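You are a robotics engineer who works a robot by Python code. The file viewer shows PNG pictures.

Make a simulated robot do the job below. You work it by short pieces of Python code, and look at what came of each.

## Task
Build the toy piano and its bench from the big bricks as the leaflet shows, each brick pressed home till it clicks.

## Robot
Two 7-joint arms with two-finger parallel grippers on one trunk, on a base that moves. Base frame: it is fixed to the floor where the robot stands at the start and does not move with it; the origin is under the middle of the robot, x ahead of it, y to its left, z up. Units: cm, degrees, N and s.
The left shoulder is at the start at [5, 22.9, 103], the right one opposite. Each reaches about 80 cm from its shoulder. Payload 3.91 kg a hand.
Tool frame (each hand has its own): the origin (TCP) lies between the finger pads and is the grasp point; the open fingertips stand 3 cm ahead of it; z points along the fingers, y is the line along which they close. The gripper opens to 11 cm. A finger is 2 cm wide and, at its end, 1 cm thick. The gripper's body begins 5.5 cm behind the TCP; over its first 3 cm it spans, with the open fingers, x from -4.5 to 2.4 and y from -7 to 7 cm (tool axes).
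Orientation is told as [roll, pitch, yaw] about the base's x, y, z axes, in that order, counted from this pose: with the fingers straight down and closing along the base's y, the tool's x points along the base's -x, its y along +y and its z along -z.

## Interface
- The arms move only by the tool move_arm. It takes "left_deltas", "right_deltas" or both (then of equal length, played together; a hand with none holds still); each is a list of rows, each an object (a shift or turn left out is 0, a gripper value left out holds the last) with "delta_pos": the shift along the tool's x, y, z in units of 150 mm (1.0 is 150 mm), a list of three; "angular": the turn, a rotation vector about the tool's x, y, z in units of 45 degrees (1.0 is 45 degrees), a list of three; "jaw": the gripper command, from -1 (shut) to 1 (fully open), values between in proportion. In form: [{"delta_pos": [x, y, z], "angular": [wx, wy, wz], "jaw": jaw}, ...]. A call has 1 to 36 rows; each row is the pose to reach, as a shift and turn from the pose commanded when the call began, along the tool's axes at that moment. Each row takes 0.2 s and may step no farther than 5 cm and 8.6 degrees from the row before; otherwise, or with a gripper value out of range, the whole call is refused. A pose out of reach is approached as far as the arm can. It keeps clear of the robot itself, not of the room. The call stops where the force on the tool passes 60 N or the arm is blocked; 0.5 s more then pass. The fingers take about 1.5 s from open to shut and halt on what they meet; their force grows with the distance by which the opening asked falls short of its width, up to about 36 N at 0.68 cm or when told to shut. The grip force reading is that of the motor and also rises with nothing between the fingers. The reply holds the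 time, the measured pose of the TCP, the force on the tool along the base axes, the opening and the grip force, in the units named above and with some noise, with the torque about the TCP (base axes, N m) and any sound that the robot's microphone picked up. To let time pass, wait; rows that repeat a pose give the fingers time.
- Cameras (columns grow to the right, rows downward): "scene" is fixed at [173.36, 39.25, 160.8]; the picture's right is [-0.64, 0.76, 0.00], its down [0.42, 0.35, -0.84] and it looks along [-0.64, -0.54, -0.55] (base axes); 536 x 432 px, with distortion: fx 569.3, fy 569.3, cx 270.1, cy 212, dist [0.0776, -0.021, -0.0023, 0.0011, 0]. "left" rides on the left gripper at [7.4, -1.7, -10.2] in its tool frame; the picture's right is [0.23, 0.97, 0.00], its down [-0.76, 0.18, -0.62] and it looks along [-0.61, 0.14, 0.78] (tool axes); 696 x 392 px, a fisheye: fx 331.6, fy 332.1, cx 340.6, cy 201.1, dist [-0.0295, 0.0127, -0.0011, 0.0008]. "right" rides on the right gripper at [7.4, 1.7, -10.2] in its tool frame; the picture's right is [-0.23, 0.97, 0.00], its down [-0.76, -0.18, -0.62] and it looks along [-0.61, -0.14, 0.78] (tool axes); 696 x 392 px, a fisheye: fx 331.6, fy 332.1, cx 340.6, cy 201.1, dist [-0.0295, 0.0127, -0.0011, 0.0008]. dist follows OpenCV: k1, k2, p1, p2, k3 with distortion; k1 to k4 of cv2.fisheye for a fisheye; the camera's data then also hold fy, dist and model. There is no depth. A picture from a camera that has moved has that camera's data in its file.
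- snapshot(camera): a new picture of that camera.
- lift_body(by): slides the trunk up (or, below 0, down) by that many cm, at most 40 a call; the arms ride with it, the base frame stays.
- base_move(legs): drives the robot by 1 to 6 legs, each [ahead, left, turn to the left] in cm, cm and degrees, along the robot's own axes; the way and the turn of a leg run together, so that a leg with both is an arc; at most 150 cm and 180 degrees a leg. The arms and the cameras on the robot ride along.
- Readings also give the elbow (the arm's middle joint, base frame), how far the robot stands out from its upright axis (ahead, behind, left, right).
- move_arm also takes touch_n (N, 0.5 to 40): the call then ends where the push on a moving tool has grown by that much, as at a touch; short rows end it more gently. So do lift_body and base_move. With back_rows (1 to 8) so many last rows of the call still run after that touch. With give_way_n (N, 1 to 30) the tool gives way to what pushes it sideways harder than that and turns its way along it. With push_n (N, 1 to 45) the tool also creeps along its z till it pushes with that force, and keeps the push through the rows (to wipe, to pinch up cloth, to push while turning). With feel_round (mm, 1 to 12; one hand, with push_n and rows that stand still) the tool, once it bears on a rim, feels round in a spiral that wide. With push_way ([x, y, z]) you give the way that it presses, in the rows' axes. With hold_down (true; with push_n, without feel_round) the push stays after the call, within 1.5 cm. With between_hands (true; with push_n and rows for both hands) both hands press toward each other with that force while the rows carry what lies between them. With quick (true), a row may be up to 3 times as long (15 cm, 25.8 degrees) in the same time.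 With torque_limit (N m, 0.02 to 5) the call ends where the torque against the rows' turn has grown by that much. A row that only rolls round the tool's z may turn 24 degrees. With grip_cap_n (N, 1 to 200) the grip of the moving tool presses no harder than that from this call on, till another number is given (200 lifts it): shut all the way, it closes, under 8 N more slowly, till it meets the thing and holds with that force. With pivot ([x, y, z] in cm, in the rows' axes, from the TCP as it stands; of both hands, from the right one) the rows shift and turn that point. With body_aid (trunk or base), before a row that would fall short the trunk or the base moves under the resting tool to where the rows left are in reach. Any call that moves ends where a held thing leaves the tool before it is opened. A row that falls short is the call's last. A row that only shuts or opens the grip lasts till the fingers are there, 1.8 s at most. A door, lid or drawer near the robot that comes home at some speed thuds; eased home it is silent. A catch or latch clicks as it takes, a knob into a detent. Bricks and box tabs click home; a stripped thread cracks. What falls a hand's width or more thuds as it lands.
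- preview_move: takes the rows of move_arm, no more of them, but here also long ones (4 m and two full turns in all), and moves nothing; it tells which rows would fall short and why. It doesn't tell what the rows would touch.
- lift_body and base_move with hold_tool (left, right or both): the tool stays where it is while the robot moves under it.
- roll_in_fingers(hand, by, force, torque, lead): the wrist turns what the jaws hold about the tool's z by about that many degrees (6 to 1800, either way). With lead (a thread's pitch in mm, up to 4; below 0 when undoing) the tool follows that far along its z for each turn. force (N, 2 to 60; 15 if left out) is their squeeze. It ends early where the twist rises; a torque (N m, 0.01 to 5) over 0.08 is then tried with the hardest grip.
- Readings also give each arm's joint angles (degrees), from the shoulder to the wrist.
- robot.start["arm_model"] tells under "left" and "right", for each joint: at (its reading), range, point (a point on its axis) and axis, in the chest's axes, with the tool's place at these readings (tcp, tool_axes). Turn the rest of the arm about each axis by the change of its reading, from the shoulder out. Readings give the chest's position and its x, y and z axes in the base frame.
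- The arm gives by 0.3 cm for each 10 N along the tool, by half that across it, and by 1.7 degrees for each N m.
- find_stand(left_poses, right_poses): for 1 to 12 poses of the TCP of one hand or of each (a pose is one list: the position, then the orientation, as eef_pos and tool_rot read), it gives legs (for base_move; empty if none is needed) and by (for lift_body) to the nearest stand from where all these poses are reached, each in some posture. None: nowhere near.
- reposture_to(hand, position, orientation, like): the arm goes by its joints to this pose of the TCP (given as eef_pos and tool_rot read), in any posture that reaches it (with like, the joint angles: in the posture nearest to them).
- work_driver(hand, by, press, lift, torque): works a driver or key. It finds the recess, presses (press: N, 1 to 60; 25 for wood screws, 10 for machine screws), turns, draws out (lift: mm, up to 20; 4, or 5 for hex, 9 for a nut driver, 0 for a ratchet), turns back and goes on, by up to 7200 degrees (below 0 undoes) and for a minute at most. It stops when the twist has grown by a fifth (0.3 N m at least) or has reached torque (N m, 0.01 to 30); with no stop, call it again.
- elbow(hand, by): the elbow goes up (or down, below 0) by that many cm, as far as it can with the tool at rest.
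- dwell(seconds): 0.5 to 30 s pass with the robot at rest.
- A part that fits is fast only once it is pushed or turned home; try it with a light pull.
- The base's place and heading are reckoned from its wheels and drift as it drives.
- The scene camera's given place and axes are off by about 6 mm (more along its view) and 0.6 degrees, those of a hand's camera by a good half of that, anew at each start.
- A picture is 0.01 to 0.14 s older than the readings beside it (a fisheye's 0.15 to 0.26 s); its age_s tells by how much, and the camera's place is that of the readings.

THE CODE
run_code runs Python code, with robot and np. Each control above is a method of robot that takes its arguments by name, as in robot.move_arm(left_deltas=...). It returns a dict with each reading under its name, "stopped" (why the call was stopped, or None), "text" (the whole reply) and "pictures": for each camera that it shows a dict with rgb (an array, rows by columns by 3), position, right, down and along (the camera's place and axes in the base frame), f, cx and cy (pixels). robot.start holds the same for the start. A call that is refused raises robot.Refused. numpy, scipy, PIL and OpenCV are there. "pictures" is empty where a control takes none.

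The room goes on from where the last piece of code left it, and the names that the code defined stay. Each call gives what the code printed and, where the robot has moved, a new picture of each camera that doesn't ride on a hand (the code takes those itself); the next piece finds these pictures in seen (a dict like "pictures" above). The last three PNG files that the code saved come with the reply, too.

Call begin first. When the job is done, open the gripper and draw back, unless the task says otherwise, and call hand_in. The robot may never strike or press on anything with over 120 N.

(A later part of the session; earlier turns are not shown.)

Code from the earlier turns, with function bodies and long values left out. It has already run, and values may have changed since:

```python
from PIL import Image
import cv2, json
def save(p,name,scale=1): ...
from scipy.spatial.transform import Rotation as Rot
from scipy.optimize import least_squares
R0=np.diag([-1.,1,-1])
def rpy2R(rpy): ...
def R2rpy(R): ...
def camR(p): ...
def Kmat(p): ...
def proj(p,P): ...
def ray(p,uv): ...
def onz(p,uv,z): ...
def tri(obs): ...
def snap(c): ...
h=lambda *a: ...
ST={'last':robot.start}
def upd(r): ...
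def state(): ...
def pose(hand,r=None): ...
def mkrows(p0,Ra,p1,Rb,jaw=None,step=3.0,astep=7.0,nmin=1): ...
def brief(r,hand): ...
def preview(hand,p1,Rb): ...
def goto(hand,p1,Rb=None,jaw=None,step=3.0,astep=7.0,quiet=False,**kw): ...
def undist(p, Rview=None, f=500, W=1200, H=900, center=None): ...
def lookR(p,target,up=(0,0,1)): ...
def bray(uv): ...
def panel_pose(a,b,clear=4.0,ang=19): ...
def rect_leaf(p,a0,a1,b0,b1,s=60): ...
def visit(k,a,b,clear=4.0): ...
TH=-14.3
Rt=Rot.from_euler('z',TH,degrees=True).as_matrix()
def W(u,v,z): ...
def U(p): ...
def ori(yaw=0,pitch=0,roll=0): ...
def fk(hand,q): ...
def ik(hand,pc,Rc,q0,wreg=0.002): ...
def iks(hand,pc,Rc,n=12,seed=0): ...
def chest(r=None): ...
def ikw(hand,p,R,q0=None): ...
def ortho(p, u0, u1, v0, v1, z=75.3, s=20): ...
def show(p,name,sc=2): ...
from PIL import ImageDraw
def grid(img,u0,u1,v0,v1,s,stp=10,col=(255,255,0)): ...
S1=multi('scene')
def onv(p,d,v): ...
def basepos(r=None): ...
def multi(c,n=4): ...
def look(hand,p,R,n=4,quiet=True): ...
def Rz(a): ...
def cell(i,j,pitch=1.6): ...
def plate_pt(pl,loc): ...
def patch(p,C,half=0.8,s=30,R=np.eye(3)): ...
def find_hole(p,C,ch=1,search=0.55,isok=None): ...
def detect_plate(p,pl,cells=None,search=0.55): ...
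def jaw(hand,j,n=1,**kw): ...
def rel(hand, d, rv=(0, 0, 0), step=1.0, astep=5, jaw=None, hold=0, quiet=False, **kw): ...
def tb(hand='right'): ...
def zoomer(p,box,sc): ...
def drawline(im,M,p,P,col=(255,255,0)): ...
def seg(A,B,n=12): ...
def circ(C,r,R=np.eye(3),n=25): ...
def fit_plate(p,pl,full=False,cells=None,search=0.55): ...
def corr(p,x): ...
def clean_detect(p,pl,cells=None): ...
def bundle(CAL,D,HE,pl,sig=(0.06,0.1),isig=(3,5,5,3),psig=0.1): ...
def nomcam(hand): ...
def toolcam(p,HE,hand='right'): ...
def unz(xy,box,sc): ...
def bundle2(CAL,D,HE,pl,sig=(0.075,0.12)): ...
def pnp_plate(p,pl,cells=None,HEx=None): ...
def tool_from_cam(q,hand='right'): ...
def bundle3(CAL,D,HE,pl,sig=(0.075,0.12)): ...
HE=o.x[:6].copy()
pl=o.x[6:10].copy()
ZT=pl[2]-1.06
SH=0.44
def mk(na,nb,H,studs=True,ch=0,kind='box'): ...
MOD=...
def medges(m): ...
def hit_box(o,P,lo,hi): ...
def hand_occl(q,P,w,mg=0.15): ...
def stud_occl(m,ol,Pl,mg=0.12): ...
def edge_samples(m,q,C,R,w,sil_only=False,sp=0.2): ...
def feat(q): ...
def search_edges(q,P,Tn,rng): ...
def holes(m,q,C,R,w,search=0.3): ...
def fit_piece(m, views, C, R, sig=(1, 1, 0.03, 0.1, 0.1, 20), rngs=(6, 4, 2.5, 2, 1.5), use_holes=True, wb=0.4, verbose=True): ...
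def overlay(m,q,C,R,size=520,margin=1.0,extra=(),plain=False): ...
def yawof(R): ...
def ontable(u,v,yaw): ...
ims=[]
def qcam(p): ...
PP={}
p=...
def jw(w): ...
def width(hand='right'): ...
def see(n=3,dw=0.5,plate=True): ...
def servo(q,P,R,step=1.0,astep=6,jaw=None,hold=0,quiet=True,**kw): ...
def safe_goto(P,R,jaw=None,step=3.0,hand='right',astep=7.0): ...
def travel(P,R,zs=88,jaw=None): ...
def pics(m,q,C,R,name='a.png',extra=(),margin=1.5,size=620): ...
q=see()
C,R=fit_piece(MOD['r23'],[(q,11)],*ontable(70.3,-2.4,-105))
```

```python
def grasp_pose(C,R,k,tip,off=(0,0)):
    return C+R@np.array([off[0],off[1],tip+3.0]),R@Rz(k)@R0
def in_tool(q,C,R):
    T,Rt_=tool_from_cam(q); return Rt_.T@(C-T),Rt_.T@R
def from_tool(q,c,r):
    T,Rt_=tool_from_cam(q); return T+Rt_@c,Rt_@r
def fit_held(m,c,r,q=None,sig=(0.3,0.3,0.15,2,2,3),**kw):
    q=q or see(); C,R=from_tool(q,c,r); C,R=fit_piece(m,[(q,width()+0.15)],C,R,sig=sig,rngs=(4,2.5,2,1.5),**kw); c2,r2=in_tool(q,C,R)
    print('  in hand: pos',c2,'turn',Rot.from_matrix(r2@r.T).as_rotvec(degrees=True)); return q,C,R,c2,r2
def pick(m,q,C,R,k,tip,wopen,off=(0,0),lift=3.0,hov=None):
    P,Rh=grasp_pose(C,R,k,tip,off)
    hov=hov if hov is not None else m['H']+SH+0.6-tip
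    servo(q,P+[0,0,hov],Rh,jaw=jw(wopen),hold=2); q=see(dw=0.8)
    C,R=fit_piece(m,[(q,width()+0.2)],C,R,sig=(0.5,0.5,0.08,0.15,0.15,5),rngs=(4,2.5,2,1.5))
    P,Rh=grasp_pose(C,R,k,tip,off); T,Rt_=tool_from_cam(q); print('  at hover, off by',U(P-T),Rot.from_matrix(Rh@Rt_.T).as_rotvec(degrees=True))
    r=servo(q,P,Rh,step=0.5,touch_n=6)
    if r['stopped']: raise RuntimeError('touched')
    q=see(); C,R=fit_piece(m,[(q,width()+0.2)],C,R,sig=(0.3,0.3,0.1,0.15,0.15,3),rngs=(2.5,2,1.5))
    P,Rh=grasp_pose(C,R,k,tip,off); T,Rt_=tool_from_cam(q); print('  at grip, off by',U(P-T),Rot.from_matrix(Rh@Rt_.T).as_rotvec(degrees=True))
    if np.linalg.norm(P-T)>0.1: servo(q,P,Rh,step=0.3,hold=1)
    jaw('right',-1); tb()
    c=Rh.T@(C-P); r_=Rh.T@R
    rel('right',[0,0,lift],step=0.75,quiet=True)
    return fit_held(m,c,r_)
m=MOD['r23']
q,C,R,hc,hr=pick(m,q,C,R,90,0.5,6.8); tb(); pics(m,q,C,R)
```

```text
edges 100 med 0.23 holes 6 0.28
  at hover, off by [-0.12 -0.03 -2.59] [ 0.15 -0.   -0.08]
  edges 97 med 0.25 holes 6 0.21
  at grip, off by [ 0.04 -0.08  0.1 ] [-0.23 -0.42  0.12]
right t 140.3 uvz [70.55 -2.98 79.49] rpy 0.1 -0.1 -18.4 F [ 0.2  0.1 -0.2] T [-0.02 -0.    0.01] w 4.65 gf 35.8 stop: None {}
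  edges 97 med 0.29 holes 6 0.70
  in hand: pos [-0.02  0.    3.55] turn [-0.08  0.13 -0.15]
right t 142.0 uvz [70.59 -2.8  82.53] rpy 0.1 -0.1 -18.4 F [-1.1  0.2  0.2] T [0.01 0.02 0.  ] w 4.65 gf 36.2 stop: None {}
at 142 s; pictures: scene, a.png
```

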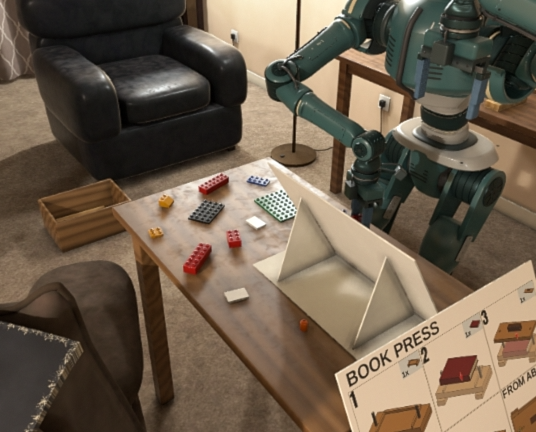

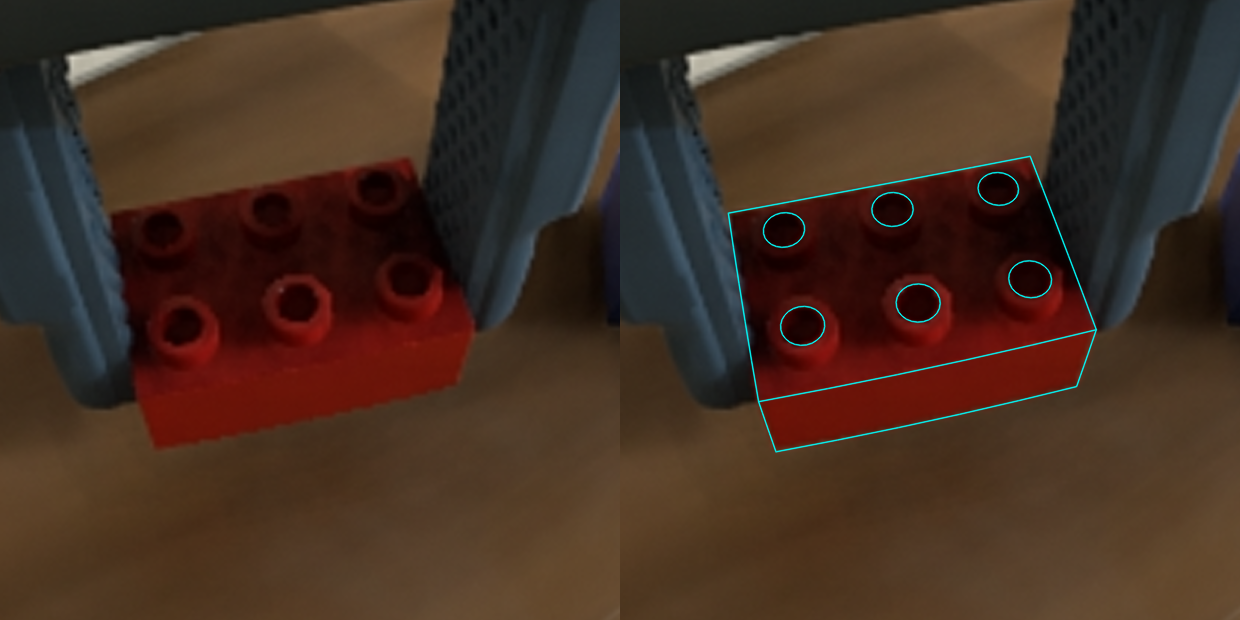

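```python
def setdown(u,v,yaw,hc,wopen,Rh=None,zs=86):
    Rh=ori(yaw) if Rh is None else Rh
    P=W(u,v,ZT)-Rh@hc
    travel(P+[0,0,0.7],Rh,zs=zs)
    r=rel('right',[0,0,-1.2],step=0.08,touch_n=2.5)
    assert r['stopped']
    jaw('right',jw(wopen)); upd(robot.dwell(seconds=0.5)); rel('right',[0,0,4.5],step=1)
setdown(68,-46,0,hc,6.2)
q=see(); C,R=fit_piece(m,[(q,width()+.2)],*ontable(68,-46,-90)); print(U(C),yawof(R)); PP['r23A']=(C,R); pics(m,q,C,R)
m=MOD['b22']; C,R=PP['b22']
travel(W(68,-11,84),ori(-39),zs=86); q=see()
C,R=fit_piece(m,[(q,width()+.2)],C,R); print(U(C),yawof(R))
q,C,R,hc,hr=pick(m,q,C,R,0,0.5,5.2); pics(m,q,C,R,'b.png')
```

```text
right t 151.0 uvz [ 67.86 -46.2   79.48] rpy -0.1 0.4 -0.1 F [ 0.   0.7 -0.2] T [ 0.02 -0.    0.01] w 4.65 gf 36.3 stop: stopped in row 12 (right hand): the force on the tool changed by as much as was asked; the commanded pose now lies on the row's line, as far along as the tool got {}
right t 153.6 uvz [ 67.9  -45.95  84.01] rpy -0.1 0.4 0.0 F [-0.6  0.5  1.9] T [0.   0.03 0.  ] w 6.22 gf 0.1 stop: None {}
  edges 103 med 0.19 holes 6 0.10
[ 68.02 -45.95  76.  ] -90.092978019459
  edges 80 med 0.26 holes 4 0.12
[ 69.09 -11.3   76.01] -39.12790032769809
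  edges 79 med 0.20 holes 4 0.16
  at hover, off by [ 0.03 -0.08 -2.49] [-0.08 -0.02 -0.05]
  edges 78 med 0.28 holes 4 0.24
  at grip, off by [-0.02  0.03  0.06] [-0.1  -0.04  0.21]
right t 163.5 uvz [ 68.91 -11.43  79.35] rpy 0.0 0.0 -39.2 F [-0.   0.4 -0.2] T [-0.02  0.    0.01] w 3.08 gf 35.4 stop: None {}
  edges 78 med 0.21 holes 4 0.37
  in hand: pos [-0.01 -0.02  3.49] turn [ 0.48 -0.13 -0.02]
at 165 s; pictures: scene, a.png, b.png
```

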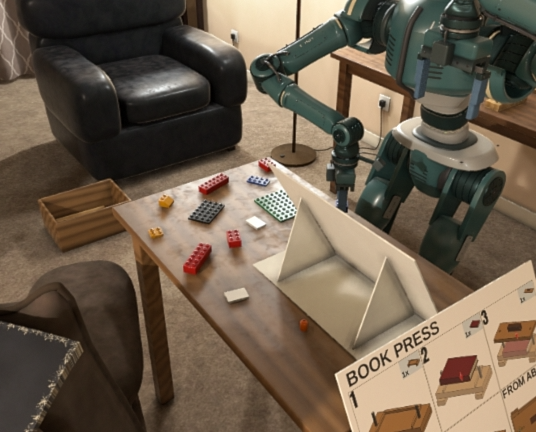

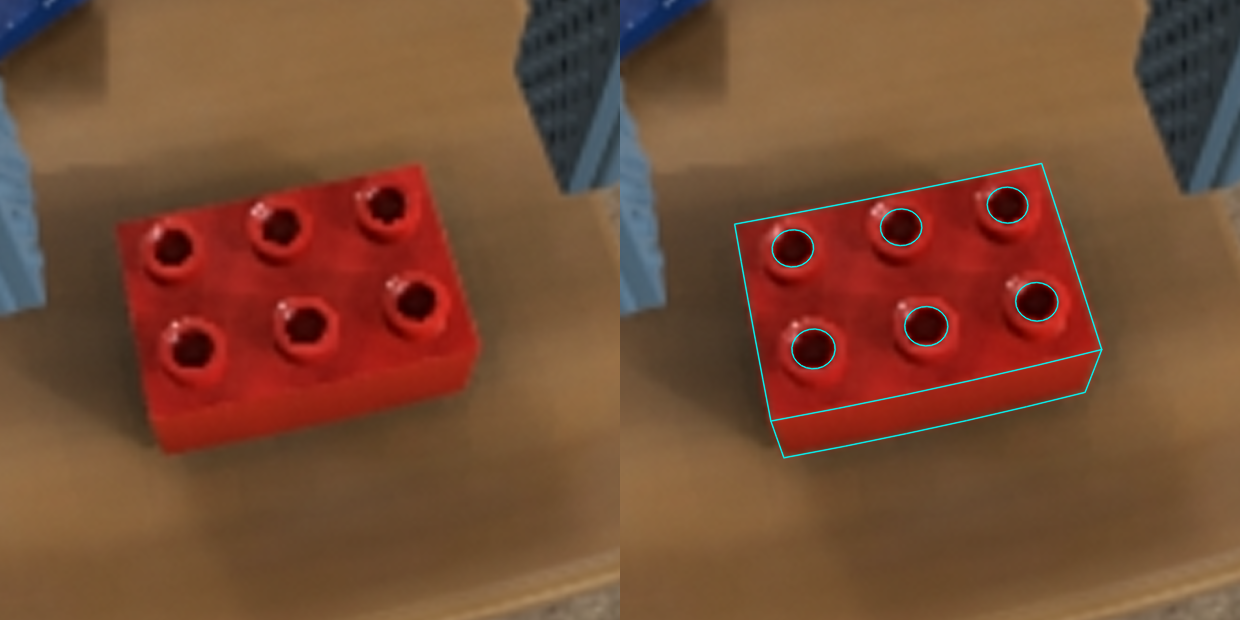

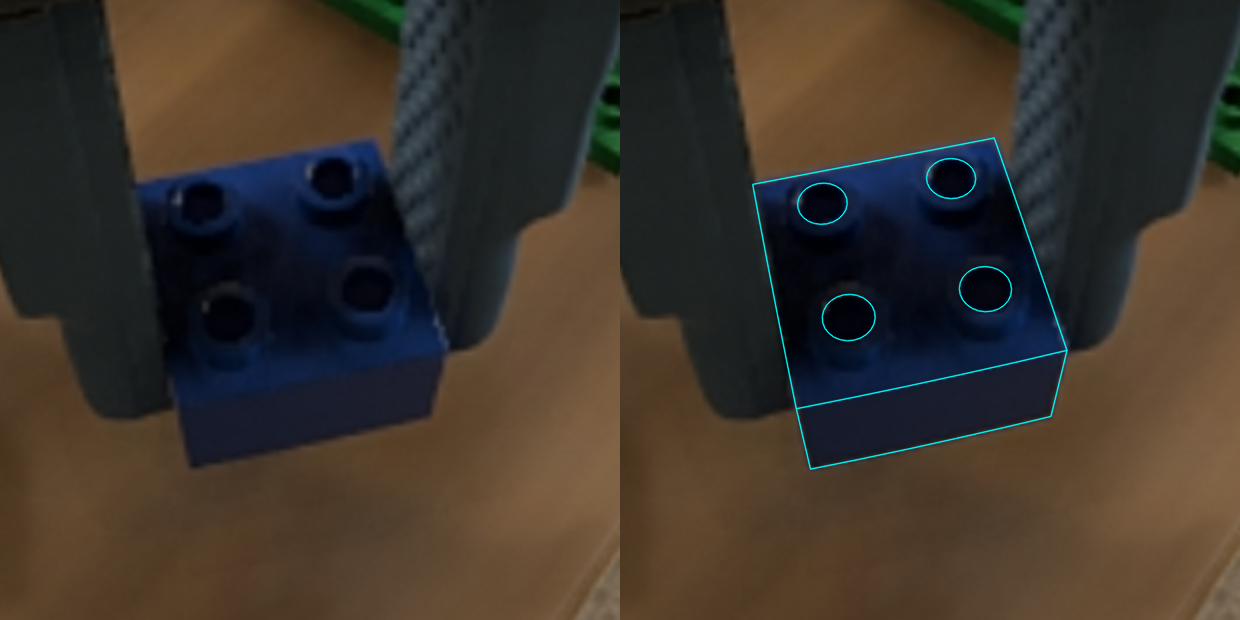

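```python
setdown(67,-37.3,0,hc,4.6)
q=see(); C,R=fit_piece(m,[(q,width()+.2)],*ontable(67,-37.3,0)); print(U(C),yawof(R)); PP['b22']=(C,R)
safe_goto(W(66,-38,105),ori(0),jaw=1)
safe_goto(W(68,-62,118),ori(-60,-8)); qa=see(plate=False); show(qa,'a.png')
grid(ortho(qa,0,190,-190,-10,0,5),0,190,-190,-10,5,20).save('b.png')
print('other table leg',U(onz(S1,[(336,192),(402,167)],0)),'top corner',U(onz(S1,[(331,52),(498,128)],76)))
```

```text
right t 173.1 uvz [ 66.77 -37.1   79.41] rpy 0.1 -0.3 0.5 F [-0.5 -0.  -0.2] T [ 0.01  0.   -0.02] w 3.08 gf 36.1 stop: stopped in row 14 (right hand): the force on the tool changed by as much as was asked; the commanded pose now lies on the row's line, as far along as the tool got {}
right t 175.7 uvz [ 66.72 -37.26  83.72] rpy 0.1 -0.4 0.5 F [-0.5  0.6  0.5] T [ 0.   -0.02  0.  ] w 4.6 gf 0.1 stop: None {}
  edges 81 med 0.19 holes 4 0.09
[ 66.93 -37.09  76.  ] 0.502485285187114
other table leg [[ -25.51 -114.52    0.  ]
 [ -75.19 -113.43    0.  ]] top corner [[ -20.36 -119.81   76.  ]
 [ -11.73  -21.91   76.  ]]
at 182 s; pictures: scene, a.png, b.png
```

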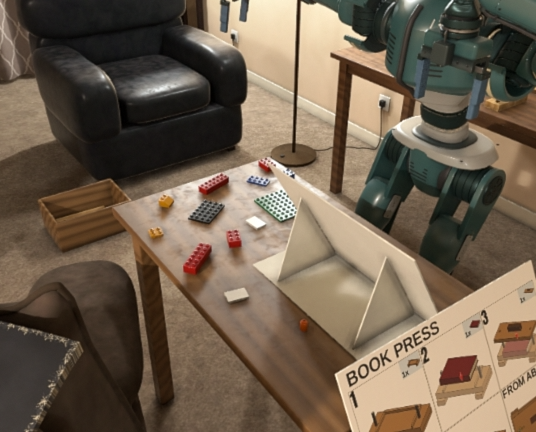

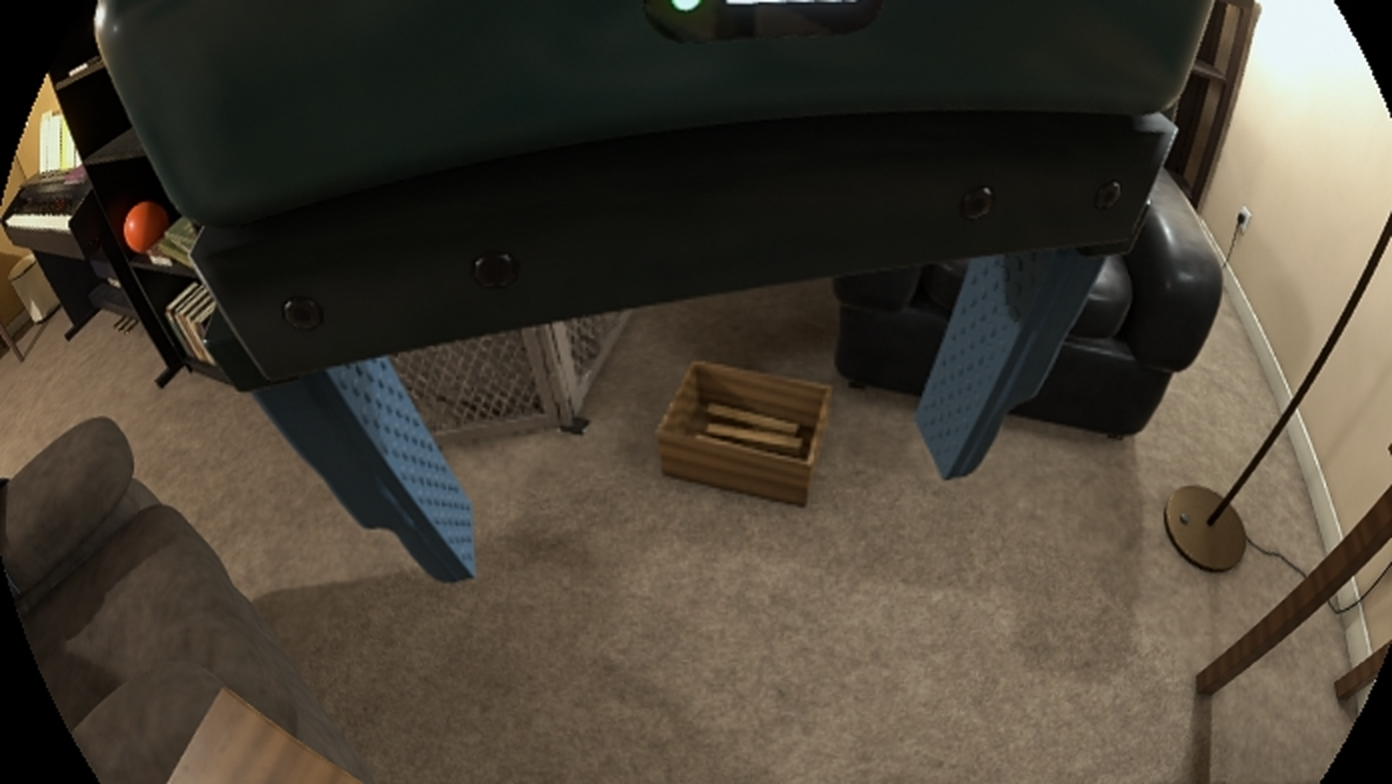

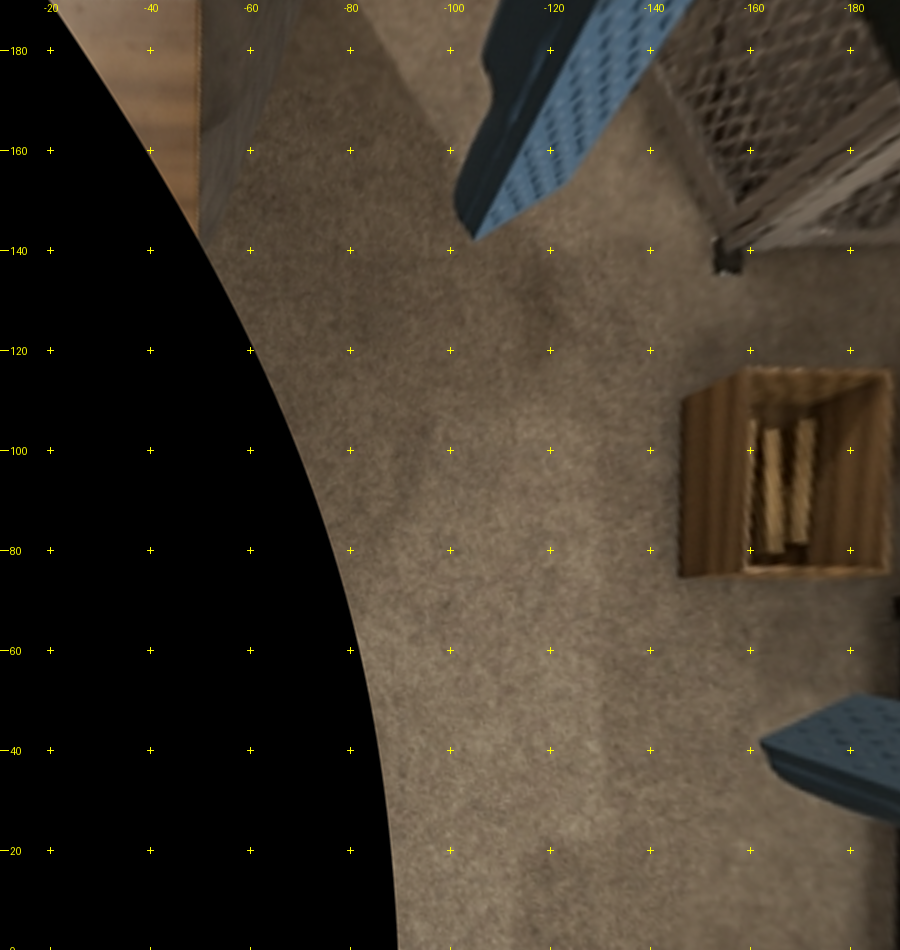

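```python
safe_goto(W(76,-36,115),ori(0))
r=upd(robot.base_move(legs=[[-16,0,0],[0,-86,0]])); print(basepos(),r['stopped'])
if not r['stopped']:
    r=upd(robot.base_move(legs=[[64,0,0],[0,0,110]])); print(basepos(),r['stopped'])
tb(); print(r['stands out'],r['right_joint angles'])
qa=see(plate=False); show(qa,'a.png')
```

```text
[ 21.5  -94.33  -2.2 ] None
[ 85.97 -97.16 109.9 ] None
right t 200.8 uvz [ 98.47 -53.73 114.97] rpy -0.2 0.1 110.8 F [-0.3  0.4  0.4] T [-0.03 -0.02 -0.01] w 11.01 gf 0.1 stop: None {}
[41.2, 29.5, 56.4, 56.3] [94.9, 62.9, -70.3, 119.6, -75.6, 109.8, -121.6]
at 201 s; pictures: scene, a.png
```

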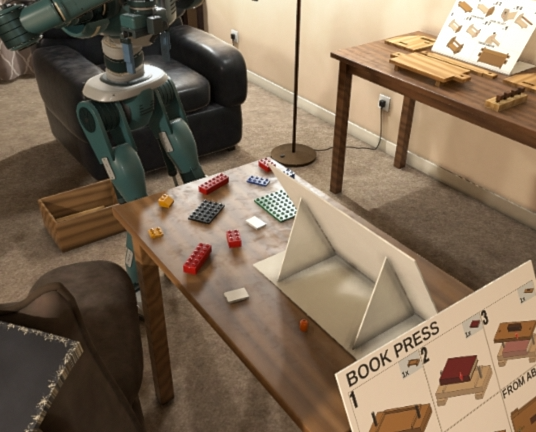

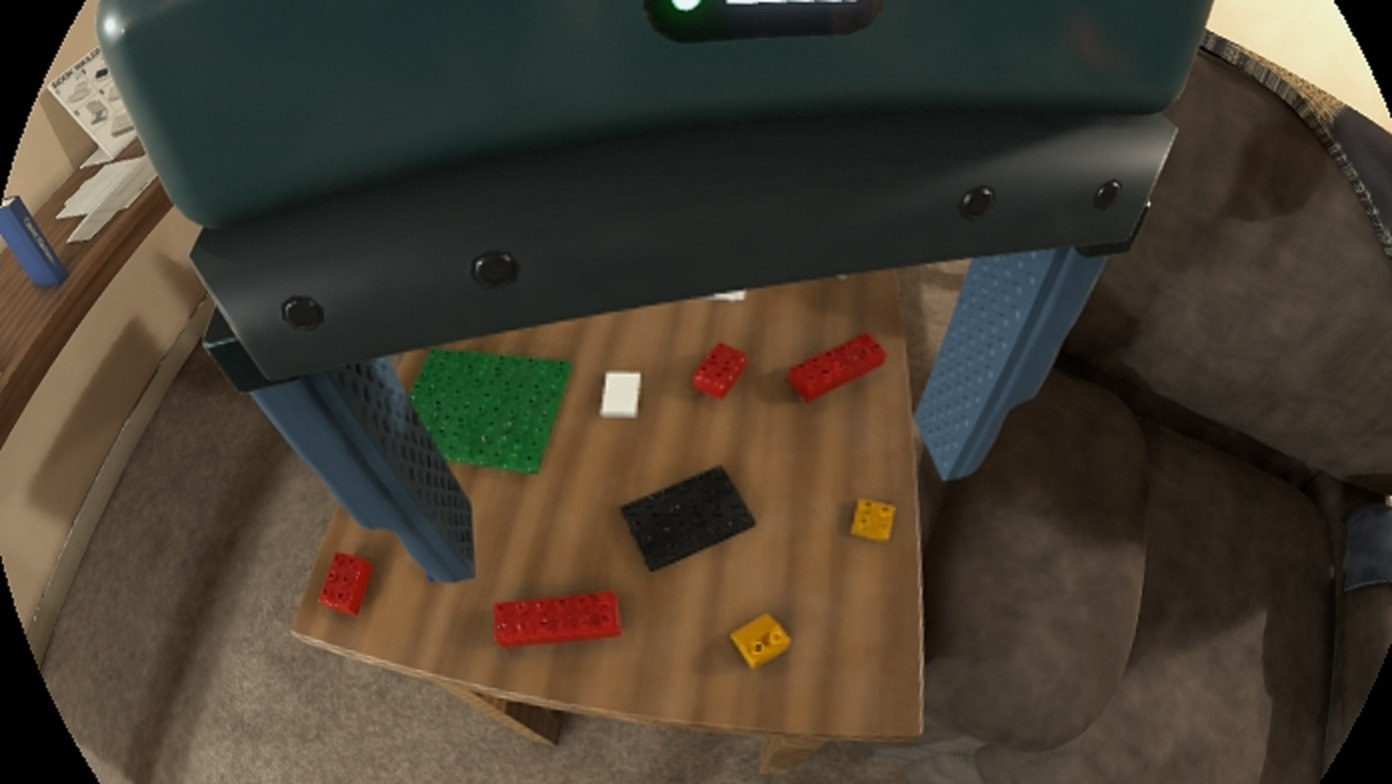

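```python
DR={'R':np.eye(3),'t':np.zeros(3)}
def pose(hand,r=None):
    r=r or ST['last']
    return DR['R']@np.array(r[hand+'_eef_pos'],float)+DR['t'],DR['R']@rpy2R(r[hand+'_tool_rot'])
def chest(r=None):
    r=r or state(); return DR['R']@np.array(r['chest position'])+DR['t'],DR['R']@np.array(r['chest axes']).T
def basepos(r=None):
    r=r or state(); b=r['robot x, y, heading']; return np.r_[U(DR['R']@[b[0],b[1],0]+DR['t'])[:2],b[2]-TH+np.degrees(np.arctan2(DR['R'][1,0],DR['R'][0,0]))]
def multi(c,n=3):
    ps=[robot.snapshot(camera=c)['pictures'][c] for i in range(n)]
    p=dict(ps[-1]); p['rgb']=np.mean([q['rgb'].astype(float) for q in ps],0).round().astype(np.uint8)
    if c!='scene':
        p['position']=DR['R']@p['position']+DR['t']
        for k in('right','down','along'): p[k]=DR['R']@p[k]
    return p
def tb(hand='right'):
    r=state(); P,R=pose(hand); rp=R2rpy(Rt.T@R)
    snd=[l for l in r['text'].split('\n') if any(k in l.lower() for k in('sound','click','heard','thud','micro'))]
    print(hand,'t',r['time_s'],'uvz',U(P),'rpy',rp.round(1),'F',U(DR['R']@r[hand+'_contact_force']).round(1),'T',U(DR['R']@r[hand+'_torque']),'w',r[hand+'_gripper_width'],'gf',r[hand+'_gripper_force'],'stop:',(r['stopped'] or '')[:110],snd or '')
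def set_drift(seen_pts,true_pts):
    A=np.array([W(*p,0) for p in seen_pts]);B=np.array([W(*p,0) for p in true_pts]); a=A-A.mean(0);b=B-B.mean(0)
    th=np.degrees(np.arctan2((a[:,0]*b[:,1]-a[:,1]*b[:,0]).sum(),(a*b).sum())); R=Rz(th); t=B.mean(0)-R@A.mean(0)
    DR['R'],DR['t']=R@DR['R'],R@DR['t']+t; print('drift turn',th,'shift',U(B.mean(0)-A.mean(0)))
grid(ortho(qa,55,125,-62,-5,76.64,16),55,125,-62,-5,16,5).save('a.png')
print(U(plate_pt(pl,[[8,6.4,0],[8,-6.4,0],[-8,-6.4,0],[-8,6.4,0]])))
```

```text
[[ 83.   -19.36  77.08]
 [ 82.62 -32.16  77.08]
 [ 66.62 -31.68  77.08]
 [ 67.01 -18.89  77.08]]
at 201 s; pictures: a.png
```

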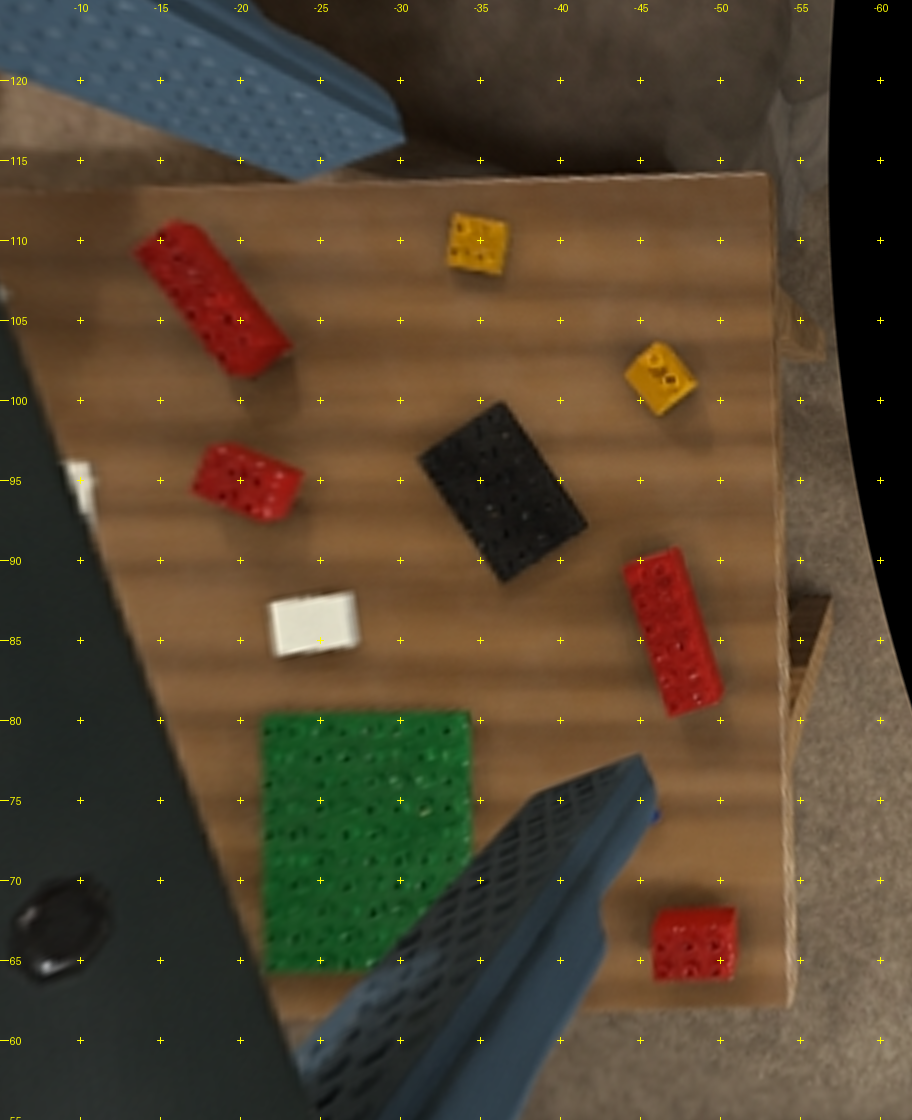

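```python
set_drift([(80.5,-21.4),(80.55,-34.3),(64.4,-21.6)],[(83,-19.36),(82.62,-32.16),(67.01,-18.89)]); print(basepos())
def drive_to(u,v,hd=None):
    b=basepos(); legs=[]
    d=Rz(-b[2])@np.array([u-b[0],v-b[1],0])
    if np.hypot(d[0],d[1])>0.5: legs.append([float(d[0]),float(d[1]),0])
    if hd is not None and abs(hd-b[2])>0.5: legs.append([0,0,float(hd-b[2])])
    r=upd(robot.base_move(legs=legs)); print('base',basepos(),r['stopped']); return r
drive_to(89.5,-77,114)
def relocal(q0=None,verbose=True):
    # put the map back on the green plate
    p=multi('right'); q=corr(p,HE); x=pl.copy()
    for it in range(3):
        d=clean_detect(q,x); loc=np.c_[(d[:,1]-4.5)*1.6,(3.5-d[:,0])*1.6,0*d[:,0]]
        x=least_squares(lambda x:(proj(q,plate_pt(x,loc))-d[:,2:]).ravel(),x).x
    print('plate seen at',x,len(d))
    cs=[[8,6.4,0],[8,-6.4,0],[-8,-6.4,0],[-8,6.4,0]]
    set_drift(U(plate_pt(x,cs))[:,:2],U(plate_pt(pl,cs))[:,:2])
travel(W(78,-29,87),ori(90),zs=95); upd(robot.dwell(seconds=0.5)); tb(); print(state()['right_joint angles'],state()['chest position'])
q=see(plate=False); im=ortho(q,62,88,-40,-12,pl[2],36); im=grid(im,62,88,-40,-12,36,5); d=ImageDraw.Draw(im)
for i in range(8):
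    for j in range(10):
        c=U(plate_pt(pl,cell(i,j))[0]); x=(-12-c[1])*36;y=(88-c[0])*36; d.ellipse([x-2,y-2,x+2,y+2],fill=(255,0,255))
im.save('a.png')
```

```text
drift turn -2.198830618800395 shift [2.39 2.3  0.  ]
[ 85.62 -95.22 107.7 ]
base [ 89.67 -76.22 114.3 ] None
right t 208.0 uvz [ 77.75 -29.06  87.03] rpy [ 0.2 -0.2 90.1] F [0.8 0.1 0.4] T [-0.01 -0.01 -0.02] w 11.01 gf 0.1 stop:  
[69.6, 24.3, -89.2, 84.8, -108.1, 80.7, -94.4] [67.08, -97.83, 121.43]
at 209 s; pictures: scene, a.png
```

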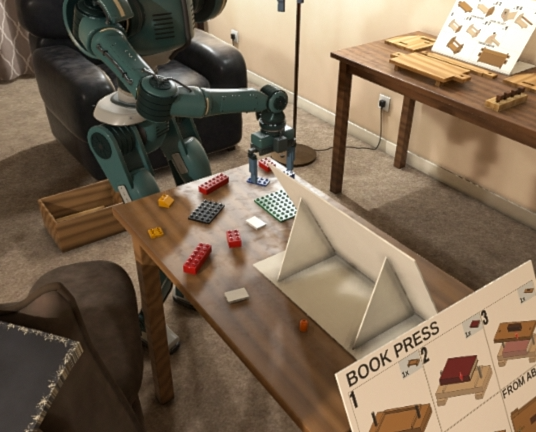

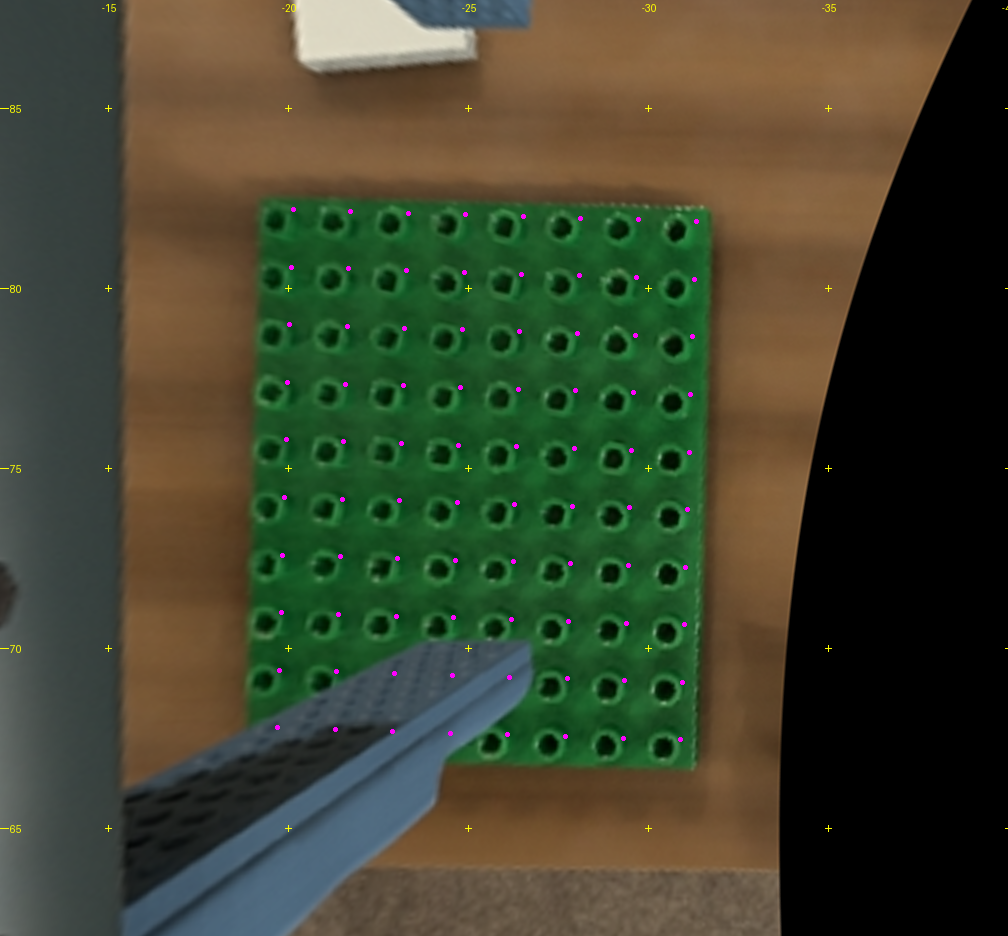

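```python
DR['t']=DR['t']+W(0.27,-0.5,0); relocal(); print(basepos())
travel(W(112,-36,85),ori(83),zs=87); print(state()['right_joint angles'])
q=see(plate=False); m=MOD['yel']
C,R=fit_piece(m,[(q,11)],*ontable(112.3,-33.8,82)); print(U(C),yawof(R)); pics(m,q,C,R); show(q,'b.png')
```

```text
plate seen at [ 74.82 -25.48  76.99  -1.42] 72
drift turn -0.2845400234870852 shift [-0.01 -0.04  0.  ]
[ 89.68 -76.83 114.02]
[56.8, 85.8, -93.3, 122.9, -113.7, 61.6, -106.0]
  edges 84 med 0.66 holes 4 5.69
[111.81 -33.73  76.02] 77.85953633273382
at 212 s; pictures: scene, a.png, b.png
```

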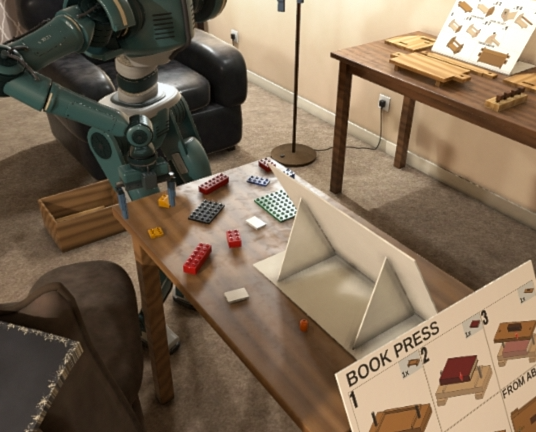

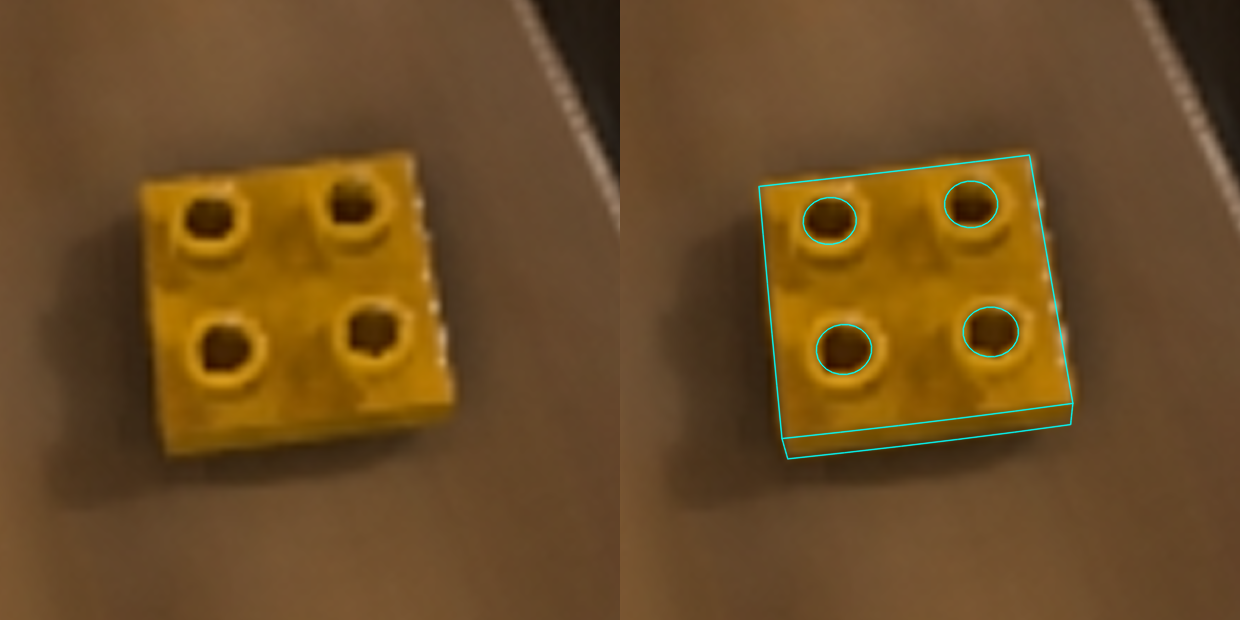

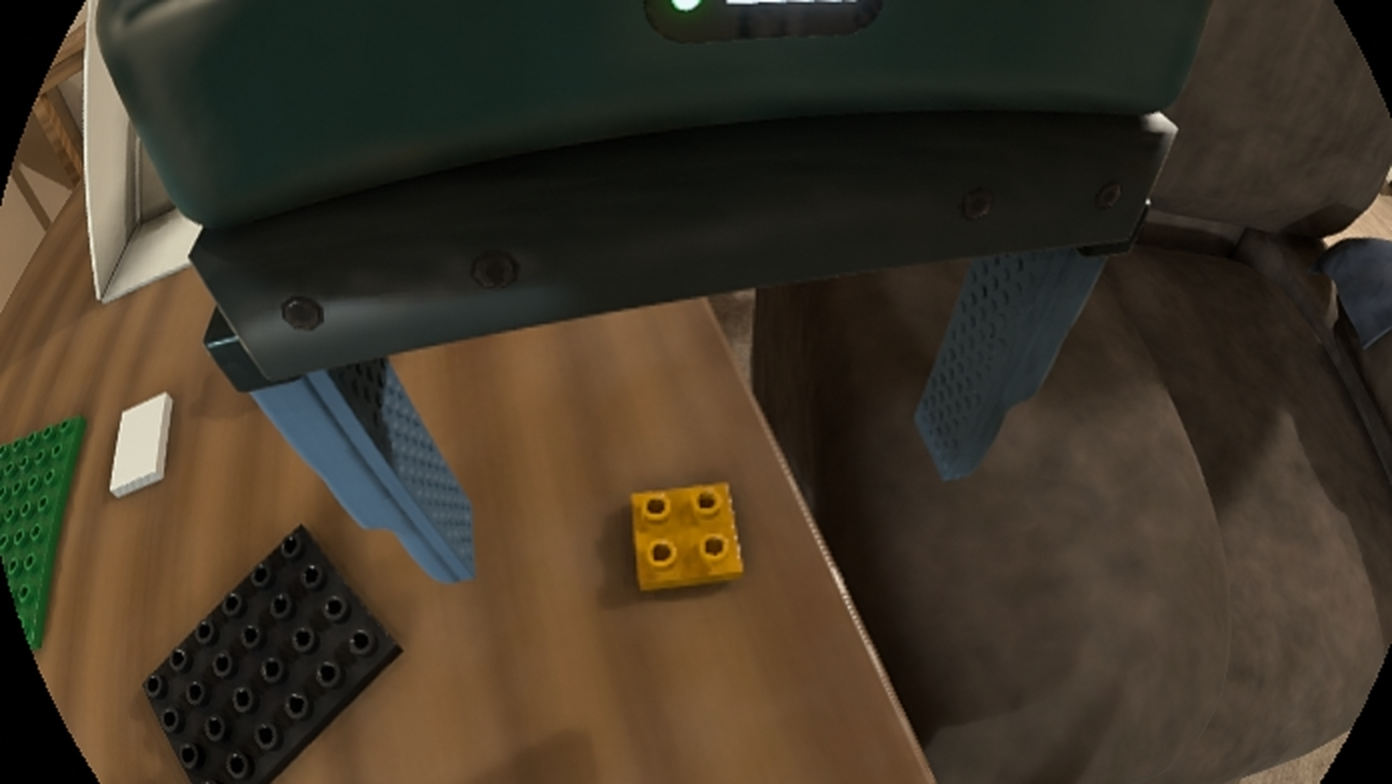

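```python
def align_over(m,C,R,k,tip,wopen,off=(0,0),n=3,tol=0.04,q=None):
    for it in range(n+1):
        q=see(dw=0.6,plate=False)
        C,R=fit_piece(m,[(q,width()+0.2)],C,R,sig=(0.5,0.5,0.12,0.15,0.15,5),rngs=(4,2.5,2,1.5,1.5))
        P,Rh=grasp_pose(C,R,k,tip,off); T,Rt_=tool_from_cam(q); e=U(P-T); er=Rot.from_matrix(Rh@Rt_.T).as_rotvec(degrees=True)
        print('  off by',e,er)
        if it==n or (np.hypot(*e[:2])<tol and abs(e[2])<0.15 and np.abs(er).max()<0.4): break
        servo(q,P,Rh,step=0.8,jaw=jw(wopen),hold=1)
        if it==0: jaw('right',jw(wopen))
    return q,C,R
q,C,R=align_over(m,C,R,0,1.5,2.9); tb(); pics(m,q,C,R)
```

```text
edges 68 med 0.27 holes 4 0.16
  off by [-0.16  1.94 -4.6 ] [ 0.1 -0.  -5.2]
  edges 56 med 0.44 holes 4 0.11
  off by [-0.06 -0.15  0.1 ] [ 0.31 -0.21 -0.16]
  edges 57 med 0.51 holes 4 0.17
  off by [ 0.01 -0.02 -0.04] [-0.11  0.21 -0.04]
right t 217.0 uvz [111.89 -34.05  80.65] rpy [-0.3 -0.2 77.5] F [-0.6  0.1 -0.5] T [0.   0.   0.03] w 2.92 gf 0.1 stop:
at 217 s; pictures: scene, a.png
```

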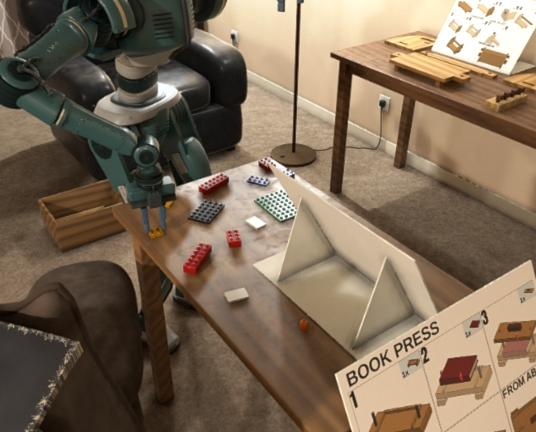

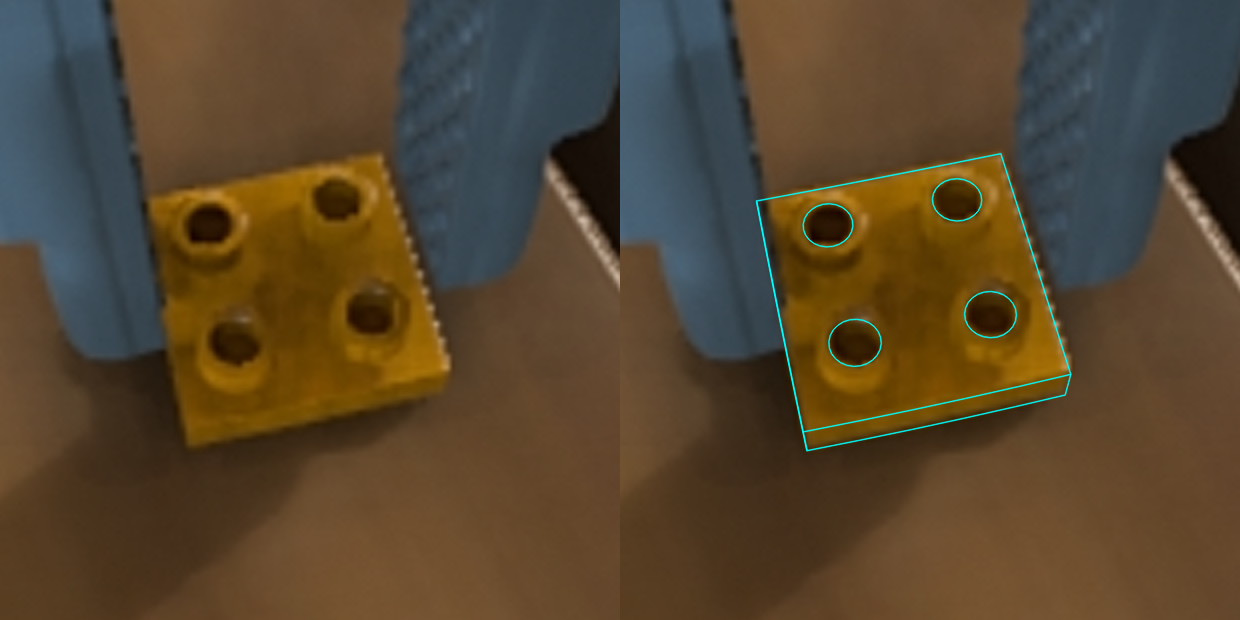

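```python
r=rel('right',[0,0,-1.1],step=0.05,touch_n=2.5)
q=see(plate=False); C,R=fit_piece(m,[(q,width()+0.1)],C,R,sig=(0.3,0.3,0.2,0.15,0.15,3),rngs=(2.5,2,1.5)); print(in_tool(q,C,R)[0]); pics(m,q,C,R)
```

```text
right t 221.8 uvz [111.7  -34.15  79.64] rpy [-0.3 -0.2 77.5] F [-0.4  1.1  0.1] T [-0.04 -0.04  0.02] w 2.92 gf 0.1 stop: stopped in row 22 (right hand): the force on the tool changed by as much as was asked; the commanded pose now  
  edges 43 med 0.63 holes 4 0.56
[ 0.05 -0.05  3.64]
at 222 s; pictures: scene, a.png
```

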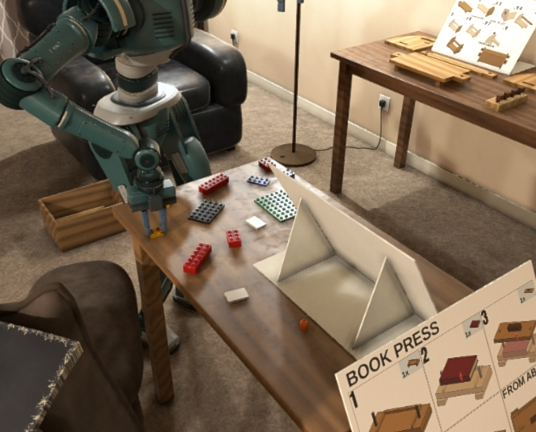

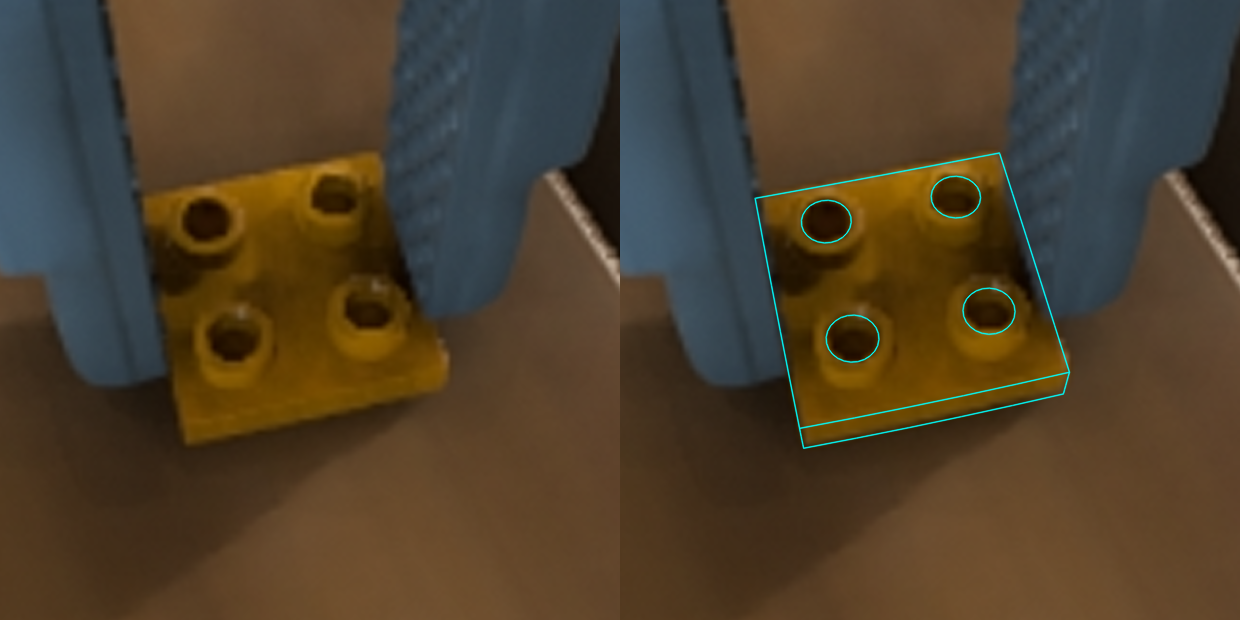

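```python
jaw('right',-1,grip_cap_n=22); upd(robot.dwell(seconds=0.5)); tb()
hc,hr=np.array([0,0,3.64]),R0.copy()
rel('right',[0,0,2.5],step=0.5)
q,C,R,hc,hr=fit_held(m,hc,hr,q=see(plate=False)); pics(m,q,C,R)
```

```text
right t 223.4 uvz [111.68 -34.16  79.64] rpy [-0.3 -0.2 77.5] F [-1.   0.8 -0.2] T [-0.01 -0.   -0.03] w 2.49 gf 20.4 stop:  
right t 224.7 uvz [111.92 -34.11  81.97] rpy [-0.3 -0.2 77.5] F [-0.2 -0.6 -0.5] T [0.01 0.   0.  ] w 2.49 gf 20.3 stop:  
  edges 42 med 0.84 holes 4 0.24
  in hand: pos [0.17 0.01 3.45] turn [1.38 0.49 0.93]
at 225 s; pictures: scene, a.png
```

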